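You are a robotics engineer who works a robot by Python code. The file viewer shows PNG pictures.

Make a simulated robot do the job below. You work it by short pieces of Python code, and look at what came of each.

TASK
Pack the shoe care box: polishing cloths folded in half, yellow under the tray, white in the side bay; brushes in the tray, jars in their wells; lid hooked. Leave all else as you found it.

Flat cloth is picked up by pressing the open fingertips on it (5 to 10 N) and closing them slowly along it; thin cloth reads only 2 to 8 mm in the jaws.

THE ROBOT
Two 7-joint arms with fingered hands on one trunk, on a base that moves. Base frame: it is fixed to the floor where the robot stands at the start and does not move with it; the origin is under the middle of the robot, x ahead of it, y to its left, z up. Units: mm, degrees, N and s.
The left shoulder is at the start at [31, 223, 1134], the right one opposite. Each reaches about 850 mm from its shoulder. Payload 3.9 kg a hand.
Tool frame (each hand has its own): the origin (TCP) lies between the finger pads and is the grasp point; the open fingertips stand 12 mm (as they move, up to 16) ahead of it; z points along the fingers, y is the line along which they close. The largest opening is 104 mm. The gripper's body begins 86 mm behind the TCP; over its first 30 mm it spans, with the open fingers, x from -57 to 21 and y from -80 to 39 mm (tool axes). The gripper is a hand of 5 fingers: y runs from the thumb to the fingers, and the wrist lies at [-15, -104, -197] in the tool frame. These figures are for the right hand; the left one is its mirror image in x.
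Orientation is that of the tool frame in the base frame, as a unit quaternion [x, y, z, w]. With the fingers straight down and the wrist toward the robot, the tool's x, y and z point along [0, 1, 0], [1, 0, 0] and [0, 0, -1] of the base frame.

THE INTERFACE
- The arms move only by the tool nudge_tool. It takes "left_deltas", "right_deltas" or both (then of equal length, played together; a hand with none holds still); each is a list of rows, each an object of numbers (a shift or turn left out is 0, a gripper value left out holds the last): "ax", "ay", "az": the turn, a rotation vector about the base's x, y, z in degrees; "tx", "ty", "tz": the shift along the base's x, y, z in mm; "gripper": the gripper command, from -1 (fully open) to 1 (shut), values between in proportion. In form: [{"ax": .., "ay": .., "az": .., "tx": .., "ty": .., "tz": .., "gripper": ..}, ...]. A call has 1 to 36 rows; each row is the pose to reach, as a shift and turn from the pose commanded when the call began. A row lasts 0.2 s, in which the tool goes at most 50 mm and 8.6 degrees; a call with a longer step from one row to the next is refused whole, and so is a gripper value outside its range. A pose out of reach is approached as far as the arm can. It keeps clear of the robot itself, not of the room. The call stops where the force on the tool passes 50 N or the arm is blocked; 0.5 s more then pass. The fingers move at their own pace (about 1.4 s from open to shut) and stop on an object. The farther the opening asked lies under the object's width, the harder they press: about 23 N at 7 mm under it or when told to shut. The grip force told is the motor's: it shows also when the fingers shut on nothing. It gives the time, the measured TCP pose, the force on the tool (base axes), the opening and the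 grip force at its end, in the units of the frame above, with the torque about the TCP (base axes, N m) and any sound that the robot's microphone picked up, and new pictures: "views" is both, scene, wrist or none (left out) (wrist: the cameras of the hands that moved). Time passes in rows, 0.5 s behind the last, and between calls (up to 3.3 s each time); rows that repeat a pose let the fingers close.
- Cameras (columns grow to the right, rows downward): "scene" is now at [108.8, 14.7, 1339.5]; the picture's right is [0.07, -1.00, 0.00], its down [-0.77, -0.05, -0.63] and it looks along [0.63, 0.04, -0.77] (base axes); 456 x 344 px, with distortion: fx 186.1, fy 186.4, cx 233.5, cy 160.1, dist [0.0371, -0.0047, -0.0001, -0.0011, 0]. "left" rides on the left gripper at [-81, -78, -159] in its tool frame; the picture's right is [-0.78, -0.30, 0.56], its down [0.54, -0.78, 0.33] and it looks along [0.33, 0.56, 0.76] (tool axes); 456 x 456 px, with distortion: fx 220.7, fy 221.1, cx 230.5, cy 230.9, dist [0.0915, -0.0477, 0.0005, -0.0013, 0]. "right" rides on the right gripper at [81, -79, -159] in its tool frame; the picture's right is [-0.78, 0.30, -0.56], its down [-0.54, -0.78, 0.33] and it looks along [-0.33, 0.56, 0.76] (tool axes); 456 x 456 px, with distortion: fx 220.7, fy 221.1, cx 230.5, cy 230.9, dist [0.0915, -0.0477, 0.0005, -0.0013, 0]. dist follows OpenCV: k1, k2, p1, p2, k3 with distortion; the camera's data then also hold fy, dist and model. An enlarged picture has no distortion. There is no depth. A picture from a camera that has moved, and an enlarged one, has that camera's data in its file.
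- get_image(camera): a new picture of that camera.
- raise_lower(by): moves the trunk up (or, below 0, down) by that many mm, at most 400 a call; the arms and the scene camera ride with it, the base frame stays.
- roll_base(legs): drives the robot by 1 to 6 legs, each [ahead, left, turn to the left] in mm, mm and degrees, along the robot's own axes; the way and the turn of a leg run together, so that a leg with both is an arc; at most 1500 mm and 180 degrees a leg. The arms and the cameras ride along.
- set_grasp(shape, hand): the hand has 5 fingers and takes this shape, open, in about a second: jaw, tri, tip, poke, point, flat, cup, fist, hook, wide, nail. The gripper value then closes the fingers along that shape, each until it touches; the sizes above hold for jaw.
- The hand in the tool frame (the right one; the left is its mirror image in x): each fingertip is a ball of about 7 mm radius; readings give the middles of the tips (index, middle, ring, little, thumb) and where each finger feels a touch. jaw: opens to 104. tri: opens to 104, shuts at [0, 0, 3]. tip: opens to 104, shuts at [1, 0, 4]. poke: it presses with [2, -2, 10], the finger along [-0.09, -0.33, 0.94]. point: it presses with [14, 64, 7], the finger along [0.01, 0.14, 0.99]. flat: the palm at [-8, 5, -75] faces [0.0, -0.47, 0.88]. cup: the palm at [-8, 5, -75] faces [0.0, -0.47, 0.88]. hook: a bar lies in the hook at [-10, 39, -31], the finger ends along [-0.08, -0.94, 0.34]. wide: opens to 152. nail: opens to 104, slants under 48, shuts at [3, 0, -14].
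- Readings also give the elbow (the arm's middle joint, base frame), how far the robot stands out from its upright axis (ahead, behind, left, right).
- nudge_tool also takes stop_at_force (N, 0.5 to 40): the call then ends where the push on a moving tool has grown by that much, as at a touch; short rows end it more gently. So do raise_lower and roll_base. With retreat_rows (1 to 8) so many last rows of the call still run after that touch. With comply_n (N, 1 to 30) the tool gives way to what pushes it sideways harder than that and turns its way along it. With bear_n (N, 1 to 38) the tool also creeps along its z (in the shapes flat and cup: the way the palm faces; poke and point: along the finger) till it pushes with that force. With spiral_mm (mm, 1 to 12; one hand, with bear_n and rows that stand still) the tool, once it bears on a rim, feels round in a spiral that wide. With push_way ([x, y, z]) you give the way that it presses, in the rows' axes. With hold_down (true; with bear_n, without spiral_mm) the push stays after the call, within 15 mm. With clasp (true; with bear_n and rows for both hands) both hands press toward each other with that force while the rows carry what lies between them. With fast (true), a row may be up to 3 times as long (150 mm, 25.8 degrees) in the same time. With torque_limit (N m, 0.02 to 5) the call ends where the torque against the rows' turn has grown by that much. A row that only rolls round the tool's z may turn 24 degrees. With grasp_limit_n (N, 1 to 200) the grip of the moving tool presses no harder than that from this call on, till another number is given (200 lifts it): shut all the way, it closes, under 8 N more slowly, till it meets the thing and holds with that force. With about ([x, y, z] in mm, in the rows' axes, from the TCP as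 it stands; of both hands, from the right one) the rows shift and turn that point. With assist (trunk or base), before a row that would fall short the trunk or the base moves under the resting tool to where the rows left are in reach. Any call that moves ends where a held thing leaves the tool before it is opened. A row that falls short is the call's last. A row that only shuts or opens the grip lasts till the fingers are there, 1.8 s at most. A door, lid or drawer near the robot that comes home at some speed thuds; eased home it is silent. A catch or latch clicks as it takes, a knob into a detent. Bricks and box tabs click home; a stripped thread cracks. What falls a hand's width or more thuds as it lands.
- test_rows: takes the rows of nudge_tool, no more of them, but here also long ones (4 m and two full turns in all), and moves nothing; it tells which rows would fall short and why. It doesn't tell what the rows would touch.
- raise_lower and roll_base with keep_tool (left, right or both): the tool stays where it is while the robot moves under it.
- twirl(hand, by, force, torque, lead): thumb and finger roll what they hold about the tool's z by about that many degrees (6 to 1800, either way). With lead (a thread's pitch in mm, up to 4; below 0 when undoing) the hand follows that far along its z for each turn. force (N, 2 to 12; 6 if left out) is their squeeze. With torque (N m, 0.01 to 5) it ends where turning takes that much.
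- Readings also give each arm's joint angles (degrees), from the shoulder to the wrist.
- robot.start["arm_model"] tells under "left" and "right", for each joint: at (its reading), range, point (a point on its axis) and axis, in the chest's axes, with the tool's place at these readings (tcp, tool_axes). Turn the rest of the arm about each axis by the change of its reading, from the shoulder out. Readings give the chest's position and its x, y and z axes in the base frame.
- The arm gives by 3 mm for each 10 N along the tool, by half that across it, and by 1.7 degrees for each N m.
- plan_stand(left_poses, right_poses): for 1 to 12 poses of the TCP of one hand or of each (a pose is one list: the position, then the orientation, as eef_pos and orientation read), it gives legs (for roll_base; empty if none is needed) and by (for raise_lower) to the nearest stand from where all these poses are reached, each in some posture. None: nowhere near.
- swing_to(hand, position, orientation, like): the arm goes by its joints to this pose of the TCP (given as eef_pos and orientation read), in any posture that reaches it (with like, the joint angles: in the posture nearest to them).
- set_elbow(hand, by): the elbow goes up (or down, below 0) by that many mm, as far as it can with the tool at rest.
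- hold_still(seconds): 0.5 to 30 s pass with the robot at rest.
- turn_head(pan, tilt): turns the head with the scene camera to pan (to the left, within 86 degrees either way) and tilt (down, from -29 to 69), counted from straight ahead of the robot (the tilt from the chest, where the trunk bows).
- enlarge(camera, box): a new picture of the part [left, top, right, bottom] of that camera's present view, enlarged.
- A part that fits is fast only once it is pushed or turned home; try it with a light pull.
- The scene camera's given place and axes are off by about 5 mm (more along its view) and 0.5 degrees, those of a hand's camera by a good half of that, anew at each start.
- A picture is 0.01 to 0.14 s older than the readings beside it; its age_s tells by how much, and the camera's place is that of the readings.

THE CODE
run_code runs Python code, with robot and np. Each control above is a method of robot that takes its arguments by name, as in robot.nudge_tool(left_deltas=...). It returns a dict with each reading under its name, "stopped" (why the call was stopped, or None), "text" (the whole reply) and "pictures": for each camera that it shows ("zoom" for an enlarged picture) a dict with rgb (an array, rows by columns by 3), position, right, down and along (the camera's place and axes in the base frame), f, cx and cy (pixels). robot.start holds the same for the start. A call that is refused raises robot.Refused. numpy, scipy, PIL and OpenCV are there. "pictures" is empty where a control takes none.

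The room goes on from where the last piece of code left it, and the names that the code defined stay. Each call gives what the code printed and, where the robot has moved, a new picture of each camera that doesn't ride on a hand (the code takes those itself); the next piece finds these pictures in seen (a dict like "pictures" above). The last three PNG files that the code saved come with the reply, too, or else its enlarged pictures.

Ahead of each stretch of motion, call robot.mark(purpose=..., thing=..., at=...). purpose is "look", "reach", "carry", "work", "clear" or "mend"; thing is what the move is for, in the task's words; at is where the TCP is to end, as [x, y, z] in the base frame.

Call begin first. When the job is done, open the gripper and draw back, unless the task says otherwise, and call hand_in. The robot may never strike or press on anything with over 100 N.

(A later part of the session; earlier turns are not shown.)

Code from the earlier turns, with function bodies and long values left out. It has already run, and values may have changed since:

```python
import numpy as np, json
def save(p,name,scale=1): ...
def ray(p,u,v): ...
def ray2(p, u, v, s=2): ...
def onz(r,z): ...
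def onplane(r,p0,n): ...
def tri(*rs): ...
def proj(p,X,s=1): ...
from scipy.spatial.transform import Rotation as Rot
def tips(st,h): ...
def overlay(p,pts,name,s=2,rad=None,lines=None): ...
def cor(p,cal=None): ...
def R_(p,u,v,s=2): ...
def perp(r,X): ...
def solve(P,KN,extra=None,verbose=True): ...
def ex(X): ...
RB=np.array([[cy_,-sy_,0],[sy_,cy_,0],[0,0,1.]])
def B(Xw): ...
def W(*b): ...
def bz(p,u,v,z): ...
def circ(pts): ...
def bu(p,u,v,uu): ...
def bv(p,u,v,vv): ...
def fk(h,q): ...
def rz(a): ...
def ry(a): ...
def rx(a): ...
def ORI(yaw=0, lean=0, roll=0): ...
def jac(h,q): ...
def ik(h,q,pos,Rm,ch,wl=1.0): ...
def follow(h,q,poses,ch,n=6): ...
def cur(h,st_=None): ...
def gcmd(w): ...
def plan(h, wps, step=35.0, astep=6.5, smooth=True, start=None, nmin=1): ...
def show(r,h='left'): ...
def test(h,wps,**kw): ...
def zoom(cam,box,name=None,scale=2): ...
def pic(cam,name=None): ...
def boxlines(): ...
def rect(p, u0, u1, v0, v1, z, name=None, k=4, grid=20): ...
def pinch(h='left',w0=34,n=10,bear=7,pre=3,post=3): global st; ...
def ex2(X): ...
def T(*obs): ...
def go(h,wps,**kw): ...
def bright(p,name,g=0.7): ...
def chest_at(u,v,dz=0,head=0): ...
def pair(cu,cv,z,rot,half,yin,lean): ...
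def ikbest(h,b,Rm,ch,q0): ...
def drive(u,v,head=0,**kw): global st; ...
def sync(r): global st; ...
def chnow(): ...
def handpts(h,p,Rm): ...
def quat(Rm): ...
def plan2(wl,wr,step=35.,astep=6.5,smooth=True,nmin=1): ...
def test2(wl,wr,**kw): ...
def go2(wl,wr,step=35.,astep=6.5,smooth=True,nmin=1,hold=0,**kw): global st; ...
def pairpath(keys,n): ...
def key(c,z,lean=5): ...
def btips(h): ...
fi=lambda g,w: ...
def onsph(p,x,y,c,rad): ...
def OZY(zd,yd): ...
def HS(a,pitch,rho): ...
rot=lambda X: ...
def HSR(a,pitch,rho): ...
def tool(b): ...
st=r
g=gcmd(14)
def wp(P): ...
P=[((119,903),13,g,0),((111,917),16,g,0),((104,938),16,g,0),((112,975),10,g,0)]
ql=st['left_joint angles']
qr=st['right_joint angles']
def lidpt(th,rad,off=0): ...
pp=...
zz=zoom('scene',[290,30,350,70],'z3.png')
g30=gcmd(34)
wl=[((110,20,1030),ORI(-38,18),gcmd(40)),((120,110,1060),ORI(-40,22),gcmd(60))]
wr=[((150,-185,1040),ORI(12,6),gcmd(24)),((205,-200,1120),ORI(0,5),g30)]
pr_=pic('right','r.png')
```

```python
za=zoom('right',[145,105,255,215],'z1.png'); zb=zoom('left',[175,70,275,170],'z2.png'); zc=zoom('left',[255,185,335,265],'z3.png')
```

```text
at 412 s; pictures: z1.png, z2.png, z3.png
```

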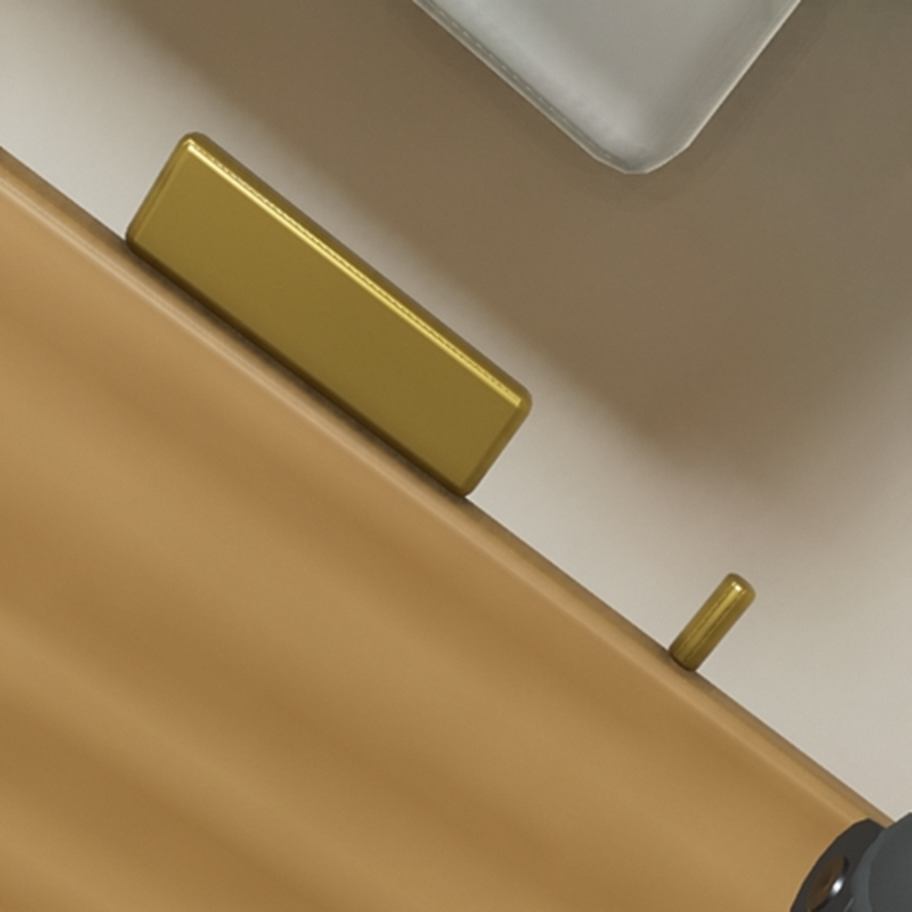

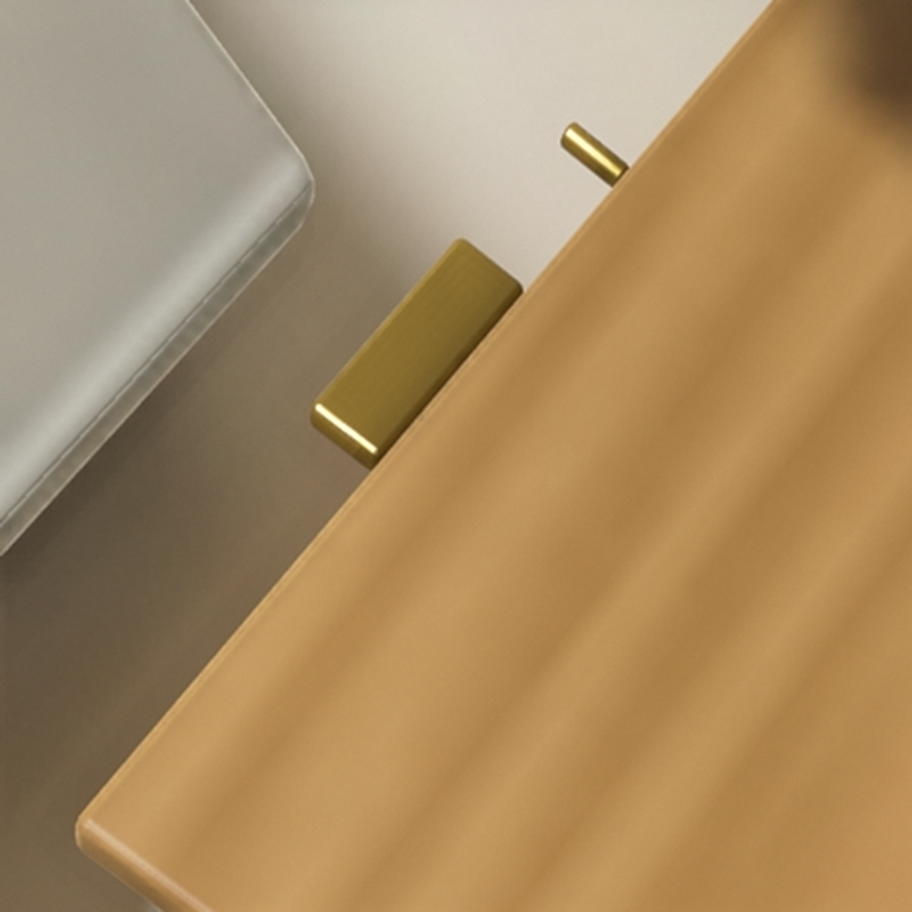

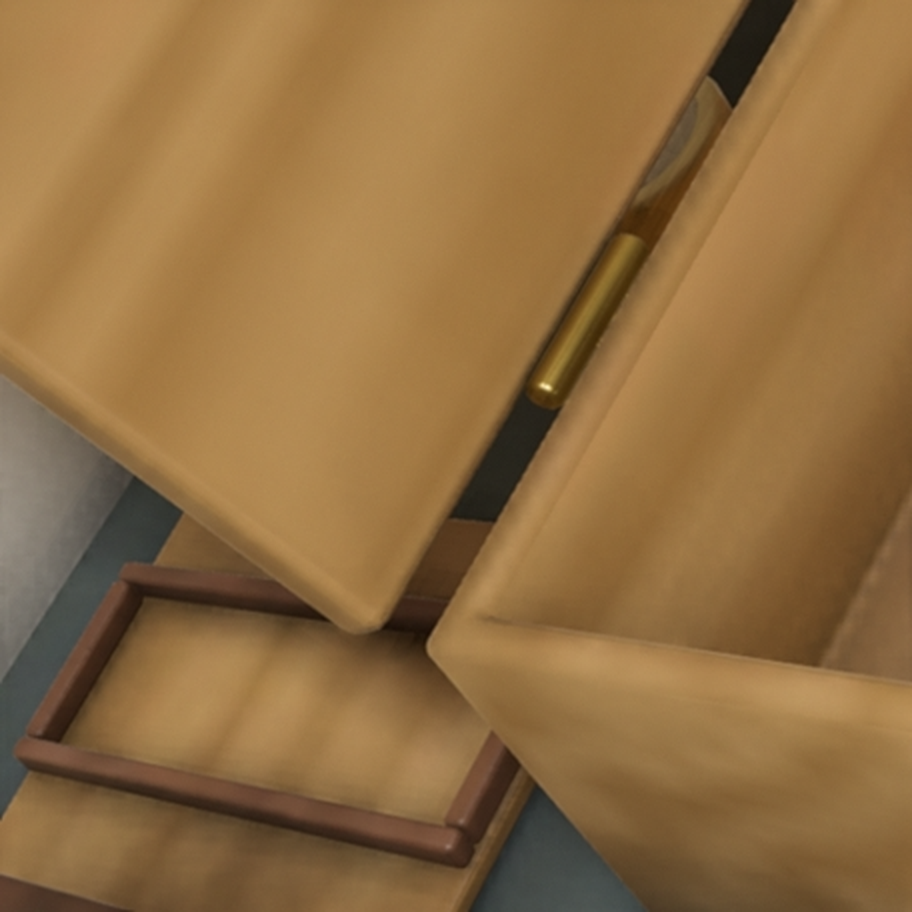

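```python
tabLT=T((za,190,143),(zb,317,405),(zz,270,257)); print('tab L tip inner',tabLT)
tabRT=T((za,522,405),(zb,461,240),(zz,514,254)); print('tab R tip inner',tabRT)
tabLB=T((za,134,243),(zb,379,455),(zz,260,337)); print('tab L base inner',tabLB)
pinT=T((za,742,582),(zb,568,131),(zz,690,264)); print('pin tip',pinT)
pinB=T((za,684,660),(zb,622,180),(zz,672,340)); print('pin base',pinB)
cn=T((pr_,112,122),(zb,86,822)); print('lid corner inner',cn)
print('lid corner outer',bv(zb,80,850,0),bv(zb,86,822,0), 'low',bv(zc,368,612,0),bv(zc,352,632,0))
print('hinge L end',T((zc,546,392),(pr_,70,502)),'R end',T((zc,629,238),(pr_,122,522)))
print('rim corner',bv(zc,432,645,0))
print('edge',bu(za,880,825,295))
```

```text
tab L tip inner (array([ 304.1,  -92.3, 1131.1]), array([0.3, 1.1, 0.9]))
tab R tip inner (array([ 304.7, -139.7, 1131.3]), array([0.2, 0.9, 0.7]))
tab L base inner (array([ 298.9,  -92.9, 1118.5]), array([0.4, 0.9, 0.5]))
pin tip (array([ 306.3, -175.8, 1129.5]), array([0.6, 1. , 0.4]))
pin base (array([ 302.2, -176.7, 1116.9]), array([0.3, 0.8, 0.5]))
lid corner inner (array([ 293.5,   -1.1, 1116.4]), array([0.2, 0.2]))
lid corner outer [ 301.29   -0.   1112.55] [ 290.56   -0.   1116.74] low [204.8   -0.   939.36] [212.15   0.   932.78]
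hinge L end (array([204.5, -44.9, 932.5]), array([0.4, 0.4])) R end (array([206.1, -73.6, 933. ]), array([0.9, 0.9]))
rim corner [197.16  -0.   933.34]
edge [ 295.   -210.32 1121.42]
at 412 s; pictures: none, as the robot has not moved
```

```python
HG=np.array([205.,932.5])
def lidpt(th,s,off=0):
    t=np.radians(th); return HG+s*np.array([-np.cos(t),np.sin(t)])+off*np.array([np.sin(t),np.cos(t)])
def tiptool(h):
    p,Rm=cur(h,st); return np.array([(Rm.T@(W(b)-p)) for b in btips(h)]).round(1)
print(tiptool('right'))
g36=gcmd(38)
w=[((245,-205,1140),ORI(0,15),g36),((286,-205,1137),ORI(0,20),g36),((290,-205,1120),ORI(0,20),g36),((290,-205,1098),ORI(0,20),g36)]
t=test('right',w)
if 'every row' in t['text']:
    r=go('right',w,step=18)
    print(btips('right')); print(tiptool('right'))
pr_=pic('right','r.png'); zb=zoom('left',[195,20,335,160],'z2.png')
```

```text
[[  6.3  24.    3.5]
 [-11.7  24.    3.5]
 [-26.7  23.4  -0.5]
 [-43.7  25.5 -12.4]
 [ -0.8 -25.2   3. ]]
4 rows: ['every row is in reach', 'right fingertips at the last pose, as now bent (base frame): [[758.0, 119.0, 1102.0], [759.0, 102.0, 1102.0], [760.0, 85.0, 1106.0], [759.0, 70.0, 1118.0], [712.0, 108.0, 1086.0]]']
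right B [ 291.3 -203.6 1098. ] z [ 0.34  0.   -0.94] y [ 0.94 -0.    0.34] F [0.2 0.8 0.8] w 35.9 gf 0.1 elbow [-150. -344. 1269.] q [ 109   50 -111   80   63  -38   49] stop: None
    right joints allow a turn about the tool's z of: [110.0, -10.0]
[[ 316. -198. 1103.]
 [ 317. -215. 1103.]
 [ 315. -231. 1107.]
 [ 314. -246. 1119.]
 [ 267. -204. 1087.]]
[[  5.6  24.9   3.7]
 [-11.4  25.9   4.1]
 [-27.4  25.4  -0.4]
 [-42.4  28.5 -12. ]
 [ -0.4 -26.6   2.1]]
at 415 s; pictures: scene, r.png, z2.png
```

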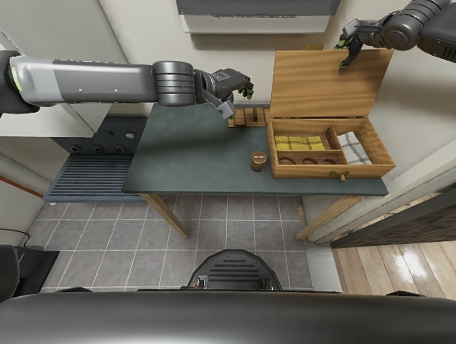

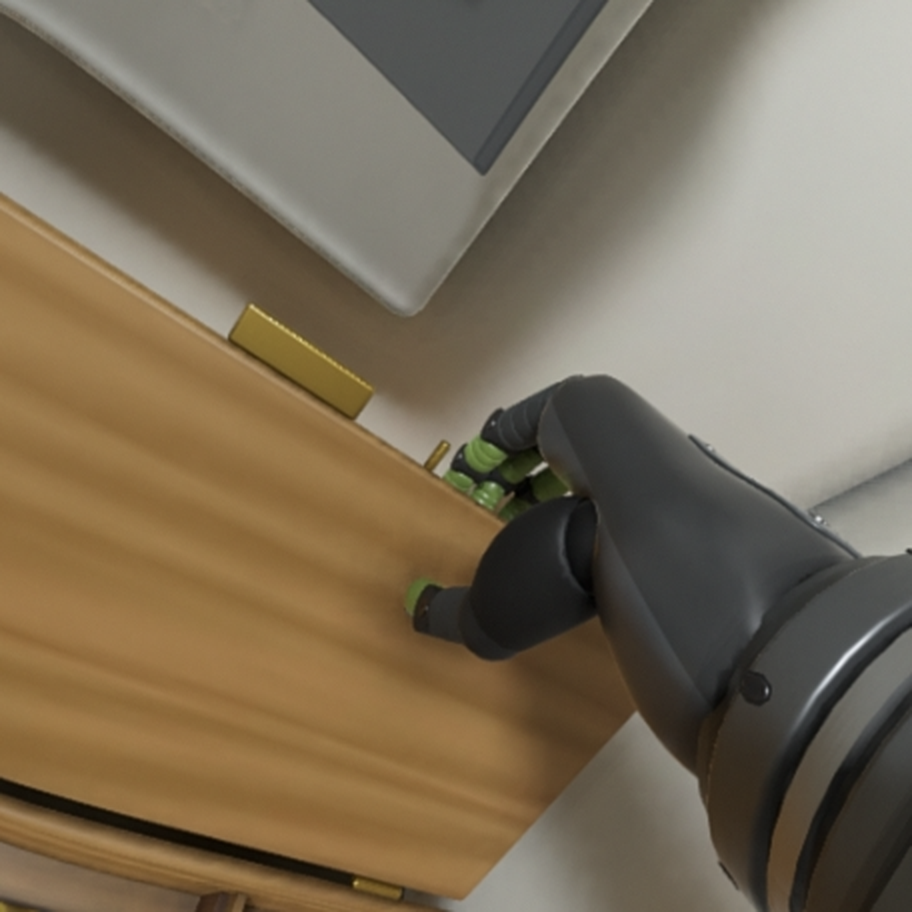

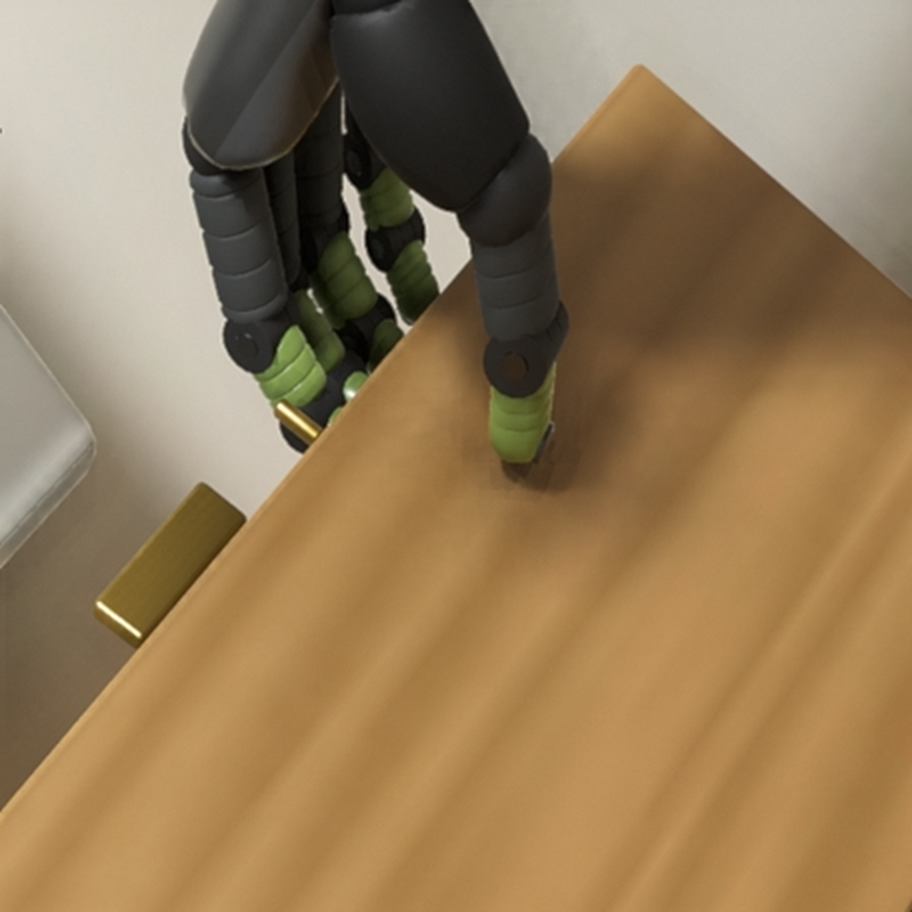

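```python
def lidwp(th,s,off,v,lean,yaw,w):
    p=lidpt(th,s,off); Rm=ORI(yaw,lean); tt=np.array([0,-(8+w/2),2.7])
    b=np.array([p[0],v,p[1]])-RB.T@Rm@tt
    return (tuple(b),Rm,gcmd(w+2))
A=[(108,169,-15,-204,20,0,33),(100,172,-16,-204,20,0,30),(92,176,-15,-204,21,0,28),(85,180,-14,-204,23,0,26),(77,183,-12,-200,26,0,24),(70,186,-10,-192,30,2,24),(62,188,-10,-175,34,5,24),(55,190,-10,-155,38,9,24),(47,191,-10,-132,43,13,24),(40,192,-10,-118,47,17,24)]
Bq=[(32,199,-9.7,-116,51,20,24),(25,208,-8,-116,55,20,24),(18,214,-6,-116,58,20,24),(12,216.5,-6,-116,60,20,24),(6,216.5,-6,-116,61,20,24)]
Cq=[(2,216.5,-6,-116,62,20,24),(0,216.5,-6,-116,62,20,24),(-1.2,216.5,-6,-116,62,20,24)]
allw=[lidwp(*a) for a in A+Bq+Cq]
t=test('right',allw)
follow('right',st['right_joint angles'],[(str(a[0]),w[0],w[1]) for a,w in zip(A+Bq+Cq,allw)],chnow(),n=3);
if 'every row' in t['text']:
    robot.mark(purpose='work',thing='close the lid to reach the things behind it',at=[float(x) for x in W(allw[-1][0])])
    r=go('right',allw[:len(A)],step=16)
    print(btips('right'))
pr_=pic('right','r.png'); pl_=pic('left','l.png')
```

```text
13 rows: ['every row is in reach', 'right fingertips at the last pose, as now bent (base frame): [[443.0, 184.0, 961.0], [450.0, 169.0, 961.0], [454.0, 152.0, 963.0], [452.0, 134.0, 971.0], [423.0, 167.0, 916.0]]']
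108        err   0.0 q [ 112   54 -111   88   61  -41   50] elbow [-171. -367. 1268.] wrist [  99. -229. 1256.]
100        err   0.0 q [ 114   58 -111   94   60  -44   52] elbow [-189. -380. 1268.] wrist [  73. -229. 1262.]
92         err   0.0 q [ 115   62 -111  101   57  -46   55] elbow [-208. -392. 1264.] wrist [  47. -229. 1263.]
85         err   0.0 q [ 116   66 -110  107   52  -47   59] elbow [-228. -404. 1257.] wrist [  20. -229. 1259.]
77         err   0.0 q [ 115   71 -110  115   45  -48   64] elbow [-248. -414. 1246.] wrist [ -12. -225. 1248.]
70         err   0.0 q [ 114   75 -110  121   37  -47   68] elbow [-268. -423. 1234.] wrist [ -40. -223. 1232.]
62         err   0.0 q [ 111   79 -110  128   26  -45   74] elbow [-286. -429. 1222.] wrist [ -71. -216. 1209.]
55         err   0.0 q [ 107   81 -110  133   14  -43   81] elbow [-299. -432. 1212.] wrist [ -95. -209. 1185.]
47         err   0.0 q [ 100   83 -112  137   -5  -41   93] elbow [-306. -434. 1203.] wrist [-120. -201. 1151.]
40         err   0.0 q [  94   84 -114  139  -23  -39  104] elbow [-313. -435. 1196.] wrist [-136. -201. 1120.]
32         err   0.0 q [  88   86 -117  139  -44  -39  118] elbow [-328. -437. 1190.] wrist [-156. -210. 1087.]
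25         err   0.0 q [  83   87 -120  139  -60  -46  127] elbow [-332. -437. 1186.] wrist [-177. -211. 1056.]
18         err   0.0 q [  78   85 -124  137  -71  -53  132] elbow [-325. -436. 1180.] wrist [-192. -212. 1025.]
12         err   0.0 q [  74   82 -127  134  -78  -60  135] elbow [-311. -433. 1172.] wrist [-201. -212.  996.]
6          err   0.0 q [  71   79 -128  130  -82  -65  137] elbow [-294. -429. 1162.] wrist [-204. -213.  970.]
2          err   0.0 q [  69   76 -129  127  -84  -69  138] elbow [-282. -425. 1153.] wrist [-205. -213.  951.]
0          err   0.0 q [  68   75 -129  126  -84  -70  139] elbow [-278. -423. 1149.] wrist [-205. -213.  943.]
-1.2       err   0.0 q [  67   74 -129  125  -84  -70  139] elbow [-275. -421. 1147.] wrist [-205. -213.  939.]
right B [  60.8 -115.1 1064.9] z [ 0.7   0.21 -0.68] y [0.65 0.2  0.73] F [-0.2 -1.1 -1.5] w 25.6 gf 0.1 elbow [-314. -428. 1198.] q [  90   84 -111  140  -23  -40  104] stop: None
    right_touch: [-, -, -, -, [-1.4, -14.5, 3.2]]
    right joints allow a turn about the tool's z of: [20.0, -30.0]
[[  74. -105. 1077.]
 [  80. -121. 1077.]
 [  83. -139. 1080.]
 [  80. -154. 1090.]
 [  48. -119. 1047.]]
at 419 s; pictures: scene, r.png, l.png
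```

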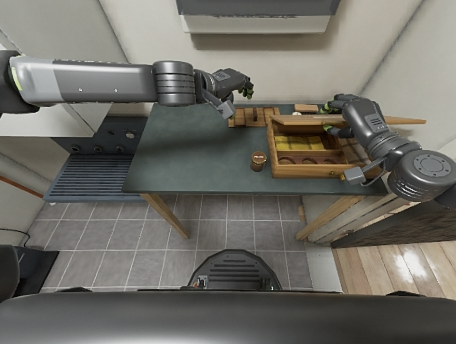

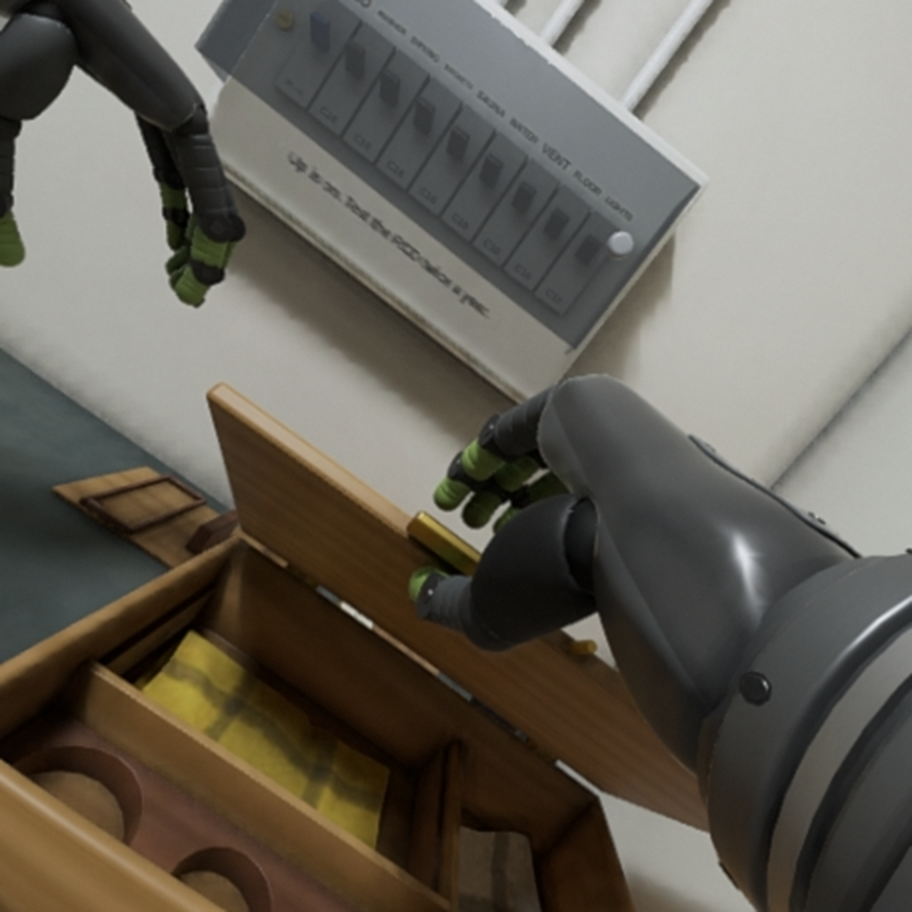

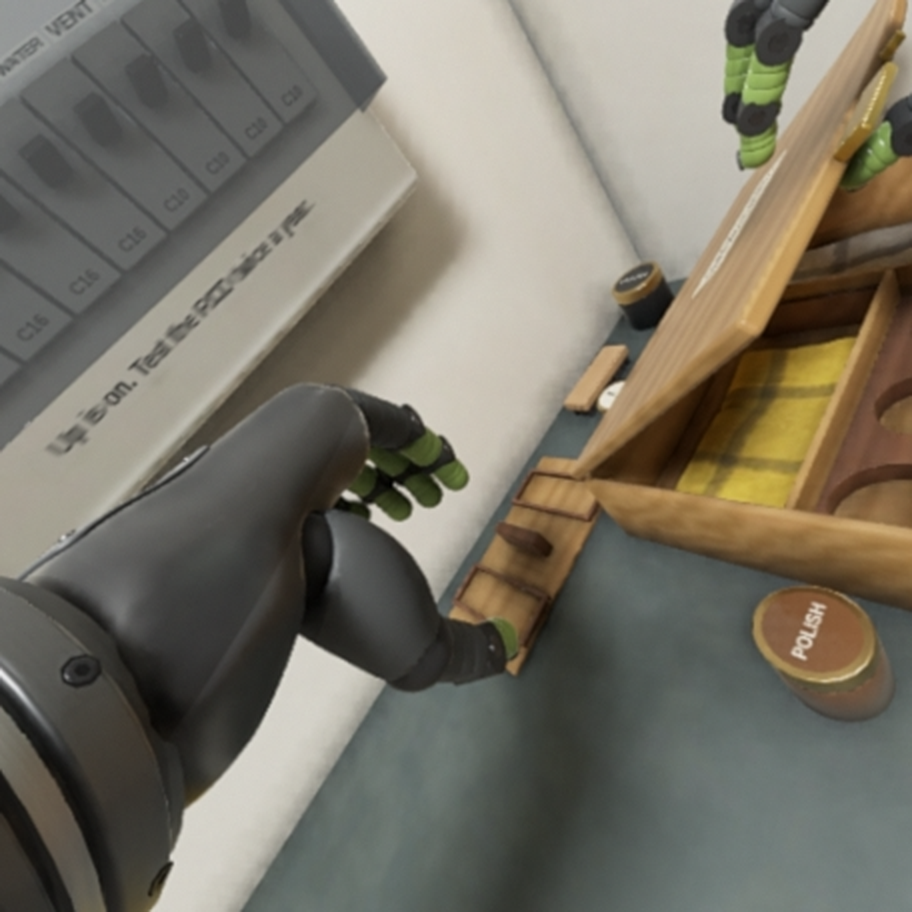

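```python
r=go('right',allw[len(A):len(A)+len(Bq)],step=13)
print(btips('right'))
if not r['stopped'] and np.linalg.norm(r['right_contact_force'])<4:
    r=go('right',allw[-3:],step=4.5)
    print(btips('right')); print(r['text'][:1500])
pr_=pic('right','r.png'); pl_=pic('left','l.png'); ps=pic('scene','s.png')
```

```text
right B [  -2.9 -114.2  967.1] z [ 0.82  0.3  -0.48] y [0.46 0.16 0.88] F [ 0.5 -0.8 -0.9] w 27.1 gf 0.1 elbow [-299. -422. 1158.] q [  65   79 -122  131  -82  -65  136] stop: None
    right_touch: [-, -, -, -, [0.1, -14.9, -2.4]]
    right joints allow a turn about the tool's z of: [70.0, -70.0]
[[   7. -104.  983.]
 [  14. -121.  983.]
 [  16. -138.  985.]
 [  12. -155.  993.]
 [ -11. -117.  947.]]
right B [  -2.6 -112.9  942.4] z [ 0.83  0.3  -0.47] y [0.44 0.17 0.88] F [-0.9 -0.4 -0.2] w 27.1 gf 0.1 elbow [-282. -416. 1146.] q [  61   75 -123  126  -85  -69  138] stop: None
    right joints allow a turn about the tool's z of: [100.0, -80.0]
[[   7. -103.  958.]
 [  14. -119.  959.]
 [  16. -136.  961.]
 [  13. -153.  969.]
 [ -10. -115.  922.]]
time: 423.3
left_eef_pos: [531.9, 407.8, 1058.3]
left_orientation: [0.868, 0.458, 0.091, 0.168]
left_contact_force: [0.5, 0.3, -0.5]
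left_ft_torque: [-0.02, 0.0, -0.01]
left_grip_width: 60.1
left_grasp_force: 0.0
left_shape: jaw
left_fingertips: [[-5.7, 36.8, 3.8], [10.8, 36.9, 3.7], [27.0, 37.6, 0.1], [42.7, 39.9, -11.5], [0.2, -38.1, 2.8]]
left_joint angles: [100.4, 35.9, -101.9, 113.5, 42.4, -40.5, 64.8]
left_elbow: [282.9, 793.9, 1245.0]
right_eef_pos: [433.4, 172.3, 942.4]
right_orientation: [0.455, 0.727, 0.435, 0.275]
right_contact_force: [-0.9, -0.5, -0.2]
right_ft_torque: [0.0, 0.01, 0.01]
right_grip_width: 27.1
right_grasp_force: 0.1
right_shape: jaw
right_fingertips: [[5.9, 19.7, 3.2], [-11.6, 20.5, 4.2], [-28.8, 20.8, -0.1], [-43.2, 23.1, -12.0], [0.3, -21.3, 2.5]]
right_joint angles: [61.4, 74.9, -123.0, 125.8, -84.8, -69.1, 138.1]
right_elbow: [184.8, -156.7, 1146.5]
right joints allow a turn about the tool's z of: [100.0, -80.0]
trunk travel left (down, up): [-320.0, 71.0]
robot x, y, heading: [35.1, 367.7, 5.7]
stands out: [563.0, 355.0, 467.0, 608.0]
chest position: [10.3, 364.4, 1207.6]
chest axes: [[0.9949, 0.0984, -0.02], [-0.0984, 0.9951, 0.0005], [0.02, 0.0015, 0.9998]]
head pan, tilt: [0.0, 54.9]
at 423 s; pictures: scene, r.png, l.png, s.png
```

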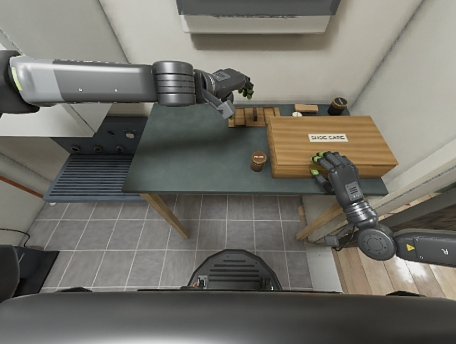

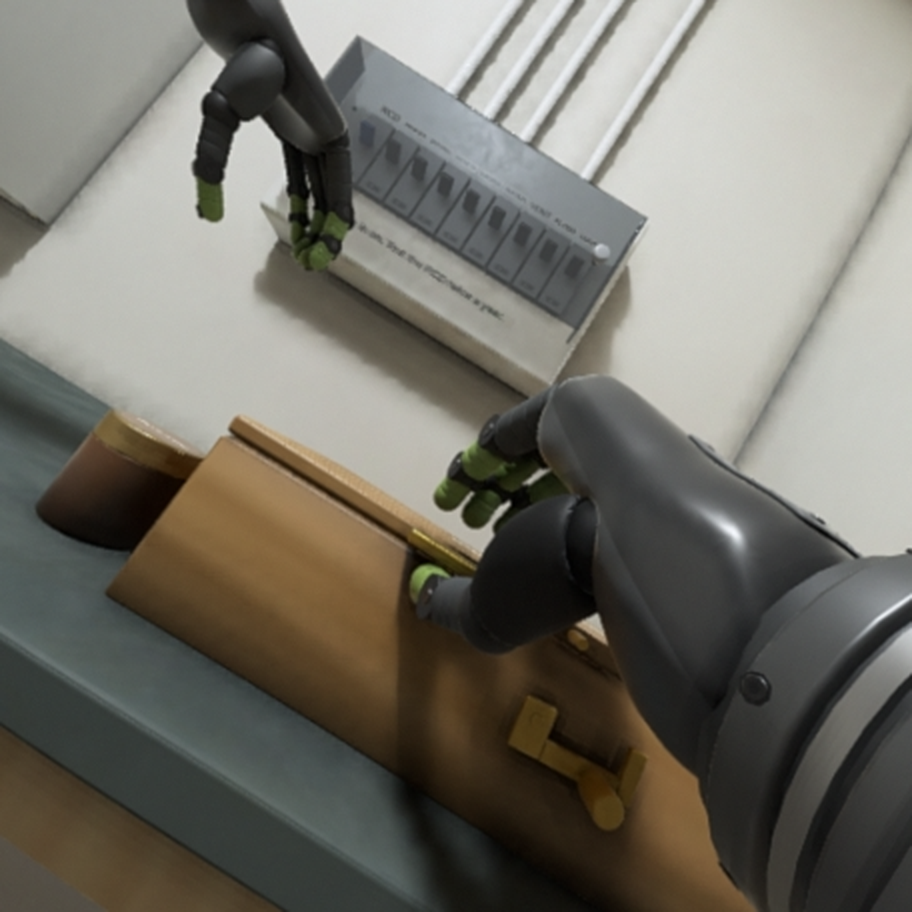

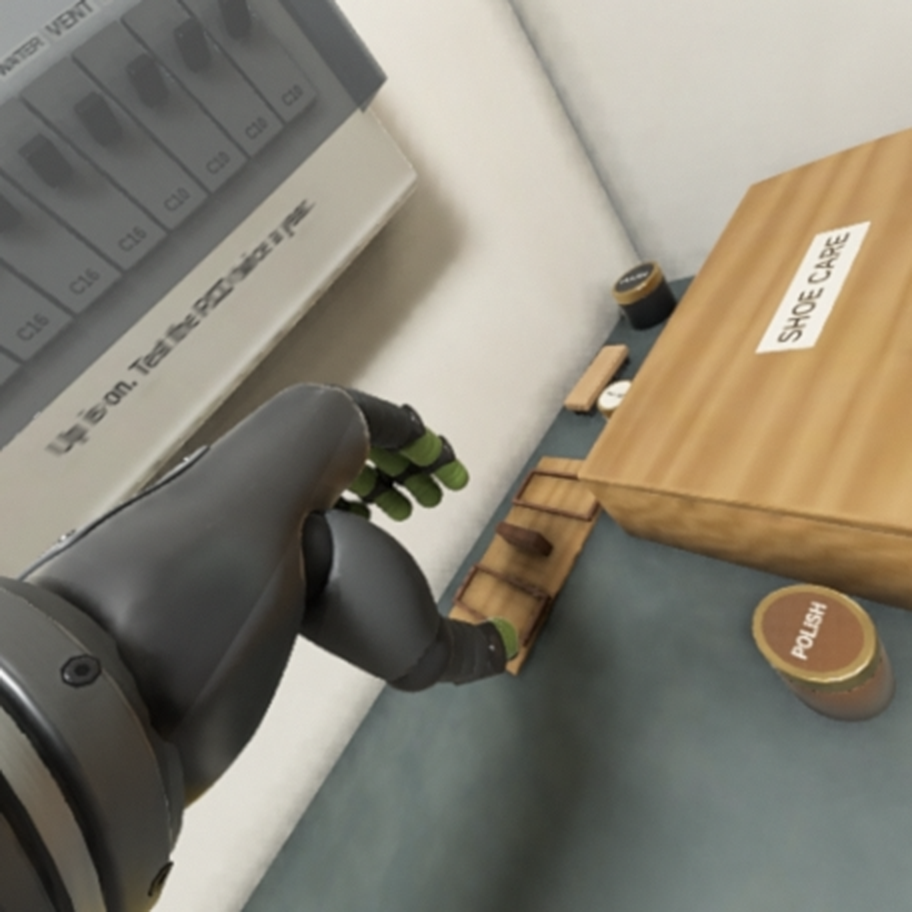

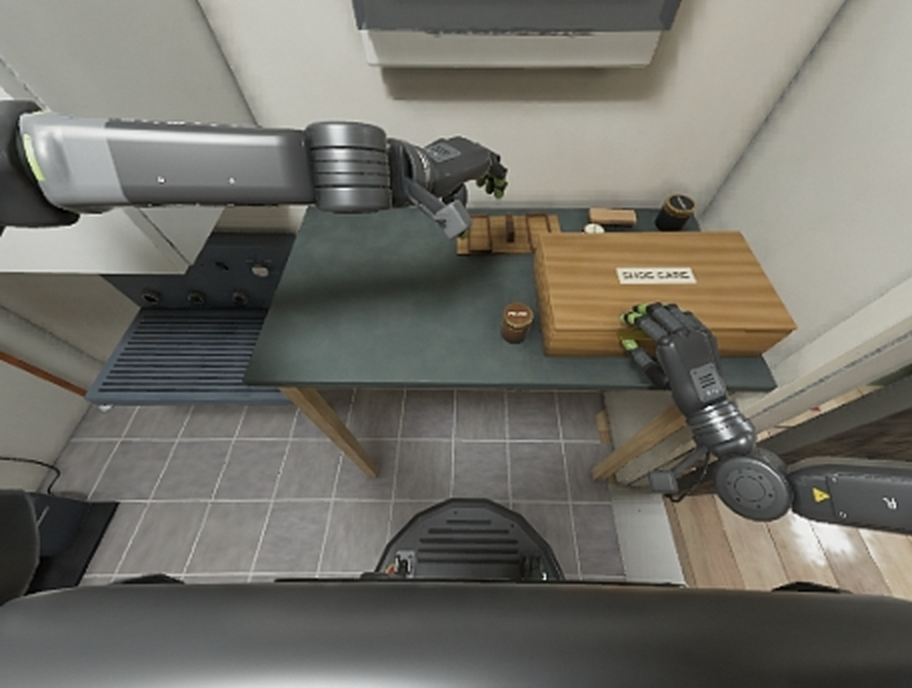

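```python
z1=zoom('scene',[280,85,360,130],'z1.png'); z2=zoom('left',[265,120,365,220],'z2.png'); zh=zoom('right',[240,300,340,425],'z3.png')
```

```text
at 423 s; pictures: z1.png, z2.png, z3.png
```

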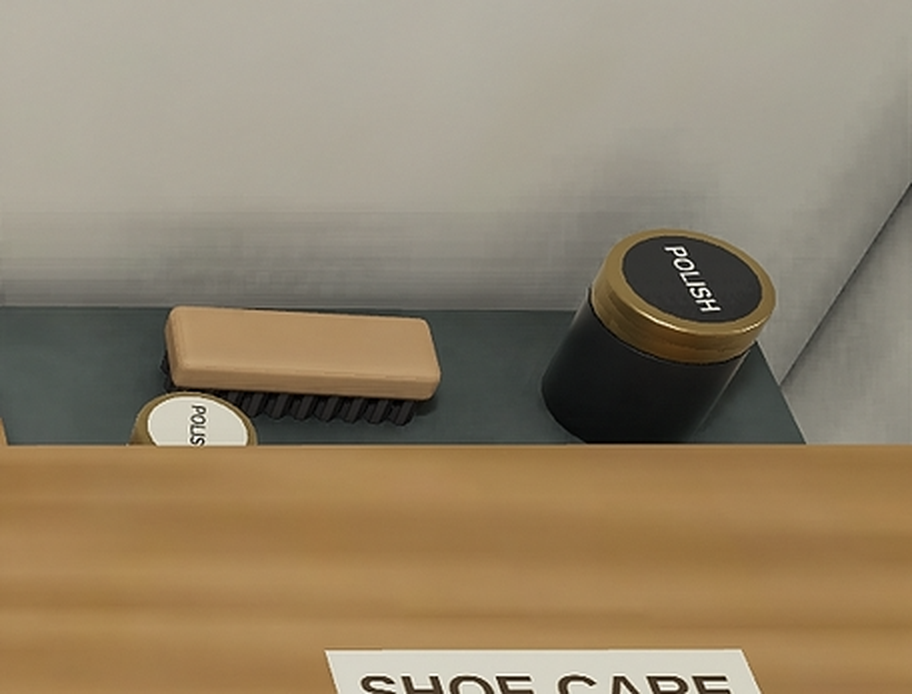

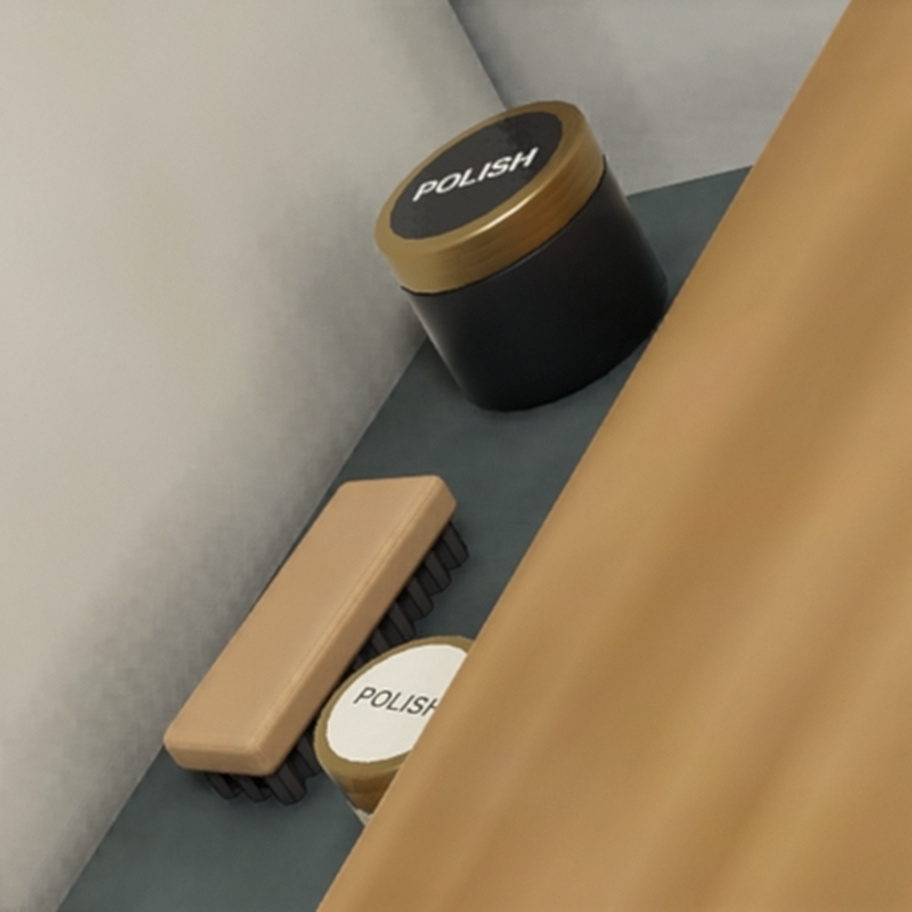

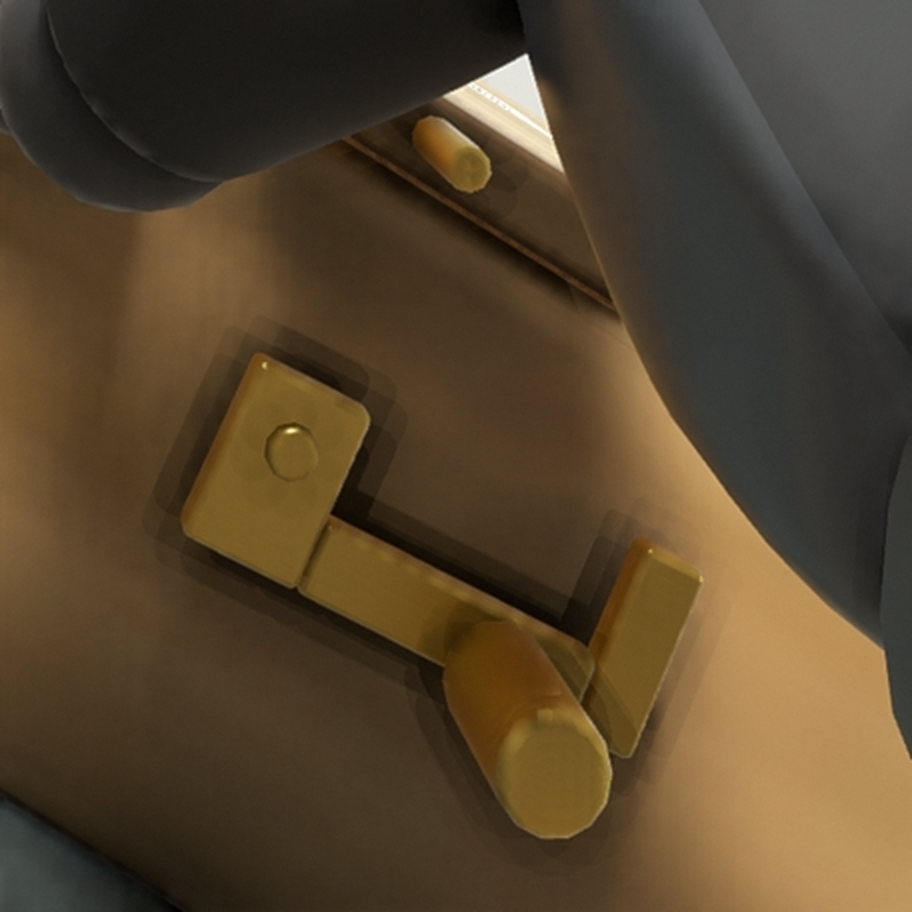

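```python
zhook=zh
print('brush corners')
for a,b in [((172,309),(166,742)),((424,321),(343,483)),((438,376),(440,479)),((178,366),(262,752))]:
    print(T((z1,)+a,(z2,)+b))
print('black P',T((z1,675,250),(z2,421,192)),'H',T((z1,708,305),(z2,531,157)))
print('white P',T((z1,200,410),(z2,363,697)))
zs1,zl1=z1,z2
```

```text
brush corners
(array([ 339.9, -129. ,  881.4]), array([0.5, 0.5]))
(array([ 337.5, -221.7,  879.7]), array([0.2, 0.2]))
(array([ 306.9, -219.5,  879.4]), array([0.6, 0.6]))
(array([ 305.2, -124.4,  883.5]), array([1.3, 1.3]))
black P (array([ 338.9, -300. ,  910.7]), array([0.1, 0.1])) H (array([ 305.3, -300.1,  912.8]), array([0.9, 0.9]))
white P (array([ 254. , -115.6,  910.4]), array([0., 0.]))
at 423 s; pictures: none, as the robot has not moved
```

```python
zt=911
print('black lid',circ([bz(zl1,x,y,zt) for x,y in [(377,228),(400,182),(450,138),(510,108),(560,102),(583,125),(560,175),(500,220),(440,248),(392,255)]]))
print('black lid s',circ([bz(zs1,x,y,zt) for x,y in [(606,265),(630,238),(680,229),(735,247),(775,295),(755,325),(700,330),(640,308)]]))
print('black base',circ([bz(zl1,x,y,851) for x,y in [(470,402),(500,411),(560,399),(620,368),(665,305)]]))
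print('white lid',circ([bz(zl1,x,y,910.5) for x,y in [(315,738),(335,690),(385,653),(440,636),(470,640),(345,776),(385,773)]]))
print('white lid s',circ([bz(zs1,x,y,910.5) for x,y in [(135,425),(150,402),(185,393),(225,400),(250,420),(257,440)]]))
for x,y in [(290,802),(465,555),(230,797)]: print('bristle foot',bz(zl1,x,y,850))
print('wood lower',bu(zl1,268,774,304.5),bu(zl1,457,512,305))
print('hidden up to u',bz(zs1,400,446,880),bz(zl1,600,425,880),bz(zl1,700,250,880))
print(btips('left'))
```

```text
black lid (array([ 321.17, -299.52]), np.float64(57.46266220163553), np.float64(1.491394292195828))
black lid s (array([ 322.73, -300.62]), np.float64(55.603523102876295), np.float64(1.0267014337034723))
black base (array([ 325.19, -304.08]), np.float64(55.705712782432734), np.float64(1.0973001350789708))
white lid (array([ 243.16, -112.89]), np.float64(39.01469381700567), np.float64(0.5489911360007405))
white lid s (array([ 242.7 , -112.41]), np.float64(39.88478797747371), np.float64(0.49417849611019093))
bristle foot [ 322.45 -135.85  850.  ]
bristle foot [ 315.22 -222.04  850.  ]
bristle foot [ 343.29 -136.99  850.  ]
wood lower [ 304.5  -122.12  877.1 ] [ 305.   -217.01  869.57]
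hidden up to u [ 270.66 -197.3   880.  ] [ 266.74 -230.43  880.  ] [ 268.53 -291.62  880.  ]
[[ 142.   85. 1069.]
 [ 152.   97. 1069.]
 [ 162.  110. 1072.]
 [ 171.  124. 1084.]
 [  92.  134. 1041.]]
at 423 s; pictures: none, as the robot has not moved
```

```python
zt1=zoom('scene',[222,95,286,140],'z1.png'); zt2=zoom('left',[205,215,325,345],'z2.png')
print('door leaf',bz(ps,668,497,0),bz(ps,905,467,0),'leg',bz(ps,598,478,0),'base front',bz(ps,468,498,200),bz(ps,555,570,200),bz(ps,378,570,200))
```

```text
door leaf [ -71.27 -561.19    0.  ] [   48.08 -1408.57     0.  ] leg [ -15.84 -334.65   -0.  ] base front [-117.37  123.99  200.  ] [-286.85 -110.21  200.  ] [-291.33  361.92  200.  ]
at 423 s; pictures: z1.png, z2.png
```

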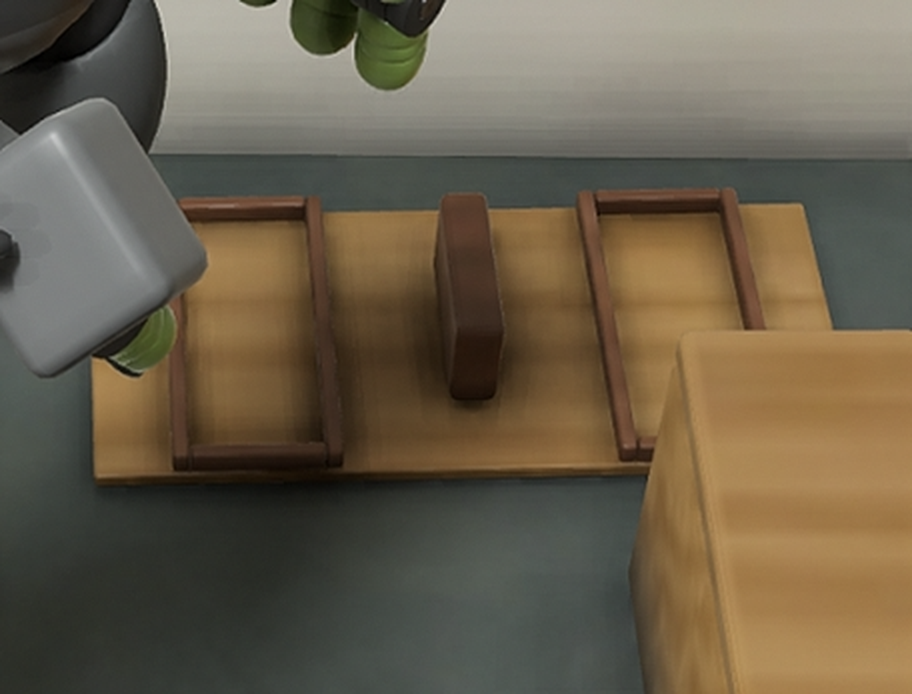

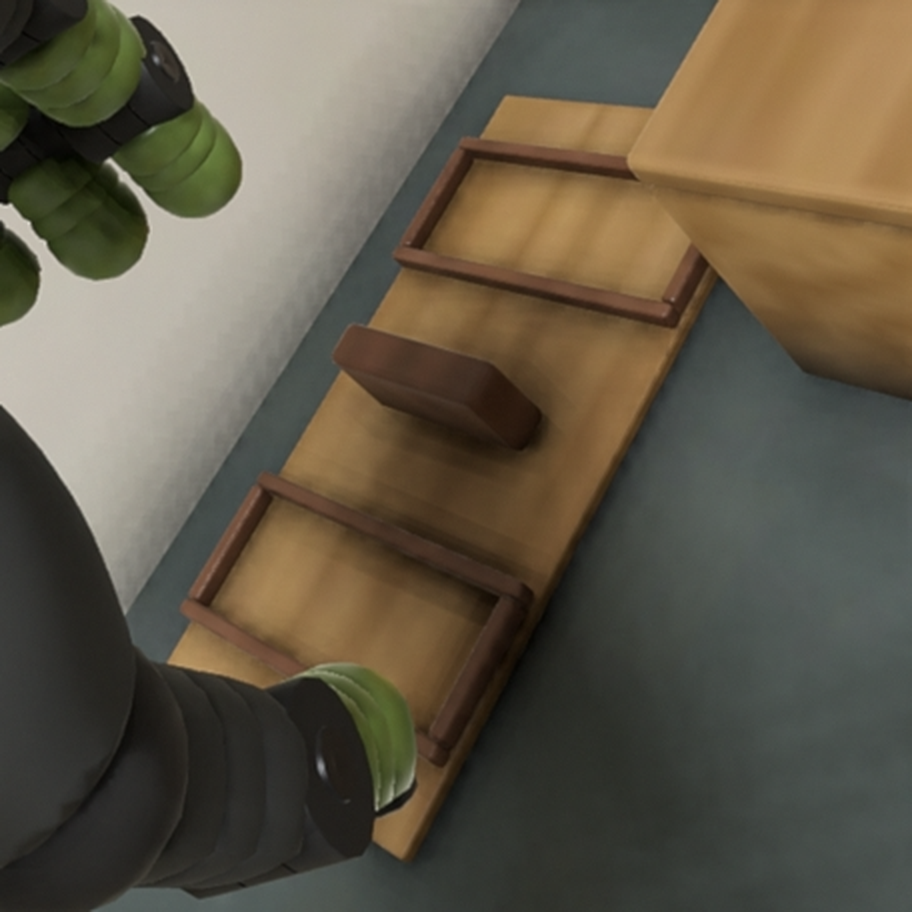

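```python
for n,a,b in [('tray FL',(96,477),(405,852)),('tray RR',(803,205),(506,97)),('Lframe inner-rear(top)',(314,199),(263,479)),('Lframe inner-front',(335,455),(524,590)),('Lframe outer-front',(180,459),(437,750)),('Rframe inner-rear',(584,194),(400,252)),('Rframe outer-rear',(728,190),(466,142)),('Rframe inner-front',(628,449),(671,309)),('handle rear L',(442,196),(335,357)),('handle rear R',(485,195),(355,326)),('handle front L',(455,326),(468,398)),('handle front R',(501,325),(490,363))]:
    print(n,T((zt1,)+a,(zt2,)+b))
rect(zt2,220,360,-80,160,860,'q1.png',4); rect(zt1,220,360,-80,160,860,'q2.png',4)
ch2=chest_at(-250,-50,70,-20)
q=follow('left',st['left_joint angles'],[('start',(216,-229,1058),ORI(-60,22)),('overB1',(318,-173,980),ORI(0,10)),('B1',(322,-173,876),ORI(0,10)),('up',(315,-150,960),ORI(-20,10)),('trayR',(285,-20,885),ORI(-90,10)),('trayL',(285,107,885),ORI(-90,10)),('B2',(240,-245,876),ORI(-90,10)),('black',(322,-300,903),ORI(-90,0)@Rot.from_euler('y',-10,degrees=True).as_matrix()),('white',(243,-113,903),ORI(-80,0)),('temp',(60,130,903),ORI(-50,0))],ch2)
print(RB.T@ORI(-90,0,10), RB.T@ORI(-90,0)@Rot.from_euler('y',-10,degrees=True).as_matrix())
```

```text
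tray FL (array([230.3, 148.7, 858. ]), array([1.7, 1.7]))
tray RR (array([346.5, -64.5, 859.4]), array([0.2, 0.2]))
Lframe inner-rear(top) (array([324.8,  87.4, 877.7]), array([0.6, 0.6]))
Lframe inner-front (array([217. ,  83.6, 881.8]), array([0.7, 0.7]))
Lframe outer-front (array([223.4, 125.2, 873.2]), array([1.4, 1.4]))
Rframe inner-rear (array([329.9,   6.4, 876.2]), array([0.7, 0.7]))
Rframe outer-rear (array([337.1, -38.2, 871.9]), array([0.9, 0.9]))
Rframe inner-front (array([226.3,   2. , 875.7]), array([0.5, 0.5]))
handle rear L (array([295.7,  52.9, 903.7]), array([0.7, 0.7]))
handle rear R (array([310.5,  38.7, 891.5]), array([0.8, 0.8]))
handle front L (array([235.6,  53.1, 911.2]), array([0., 0.]))
handle front R (array([247.4,  39. , 900.1]), array([0.5, 0.5]))
start      err   0.0 q [ 102   36 -100  119   40  -46   68] elbow [ 177.  220. 1241.] wrist [ 135.  -78. 1203.]
overB1     err   0.0 q [  95   21 -100   96   43  -88  100] elbow [ 187.  131. 1206.] wrist [ 180. -168. 1157.]
B1         err   0.0 q [  85   18 -106   89   34  -80  106] elbow [ 182.  119. 1151.] wrist [ 184. -168. 1053.]
up         err   0.0 q [  96   32 -104  105   39  -69   88] elbow [ 184.  197. 1207.] wrist [ 187.  -98. 1137.]
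trayR      err   0.0 q [ 112   50 -144   95   -7   25   84] elbow [ 145.  301. 1255.] wrist [ 290.  118. 1062.]
trayL      err   0.0 q [ 109   71 -136   93  -26   41   88] elbow [  78.  392. 1222.] wrist [ 290.  245. 1062.]
B2         err   0.0 q [ 103   19 -133   86  -19    8  116] elbow [ 185.  124. 1239.] wrist [ 245. -107. 1053.]
black      err   0.0 q [  94   -3 -131   31  -14   53  121] elbow [ 155.    6. 1190.] wrist [ 362. -195. 1098.]
white      err   0.2 q [ 120   29 -147  105  -62    7  167] elbow [ 164.  197. 1314.] wrist [ 230.   -8. 1102.]
temp       err  38.4 q [ 130  128 -145  144 -112   56  172] elbow [-186.  449. 1080.] wrist [  36.  242. 1084.]
[[ 0.98  0.    0.17]
 [ 0.   -1.    0.  ]
 [ 0.17  0.   -0.98]] [[ 0.98  0.   -0.17]
 [ 0.   -1.   -0.  ]
 [-0.17  0.   -0.98]]
at 423 s; pictures: q1.png, q2.png
```

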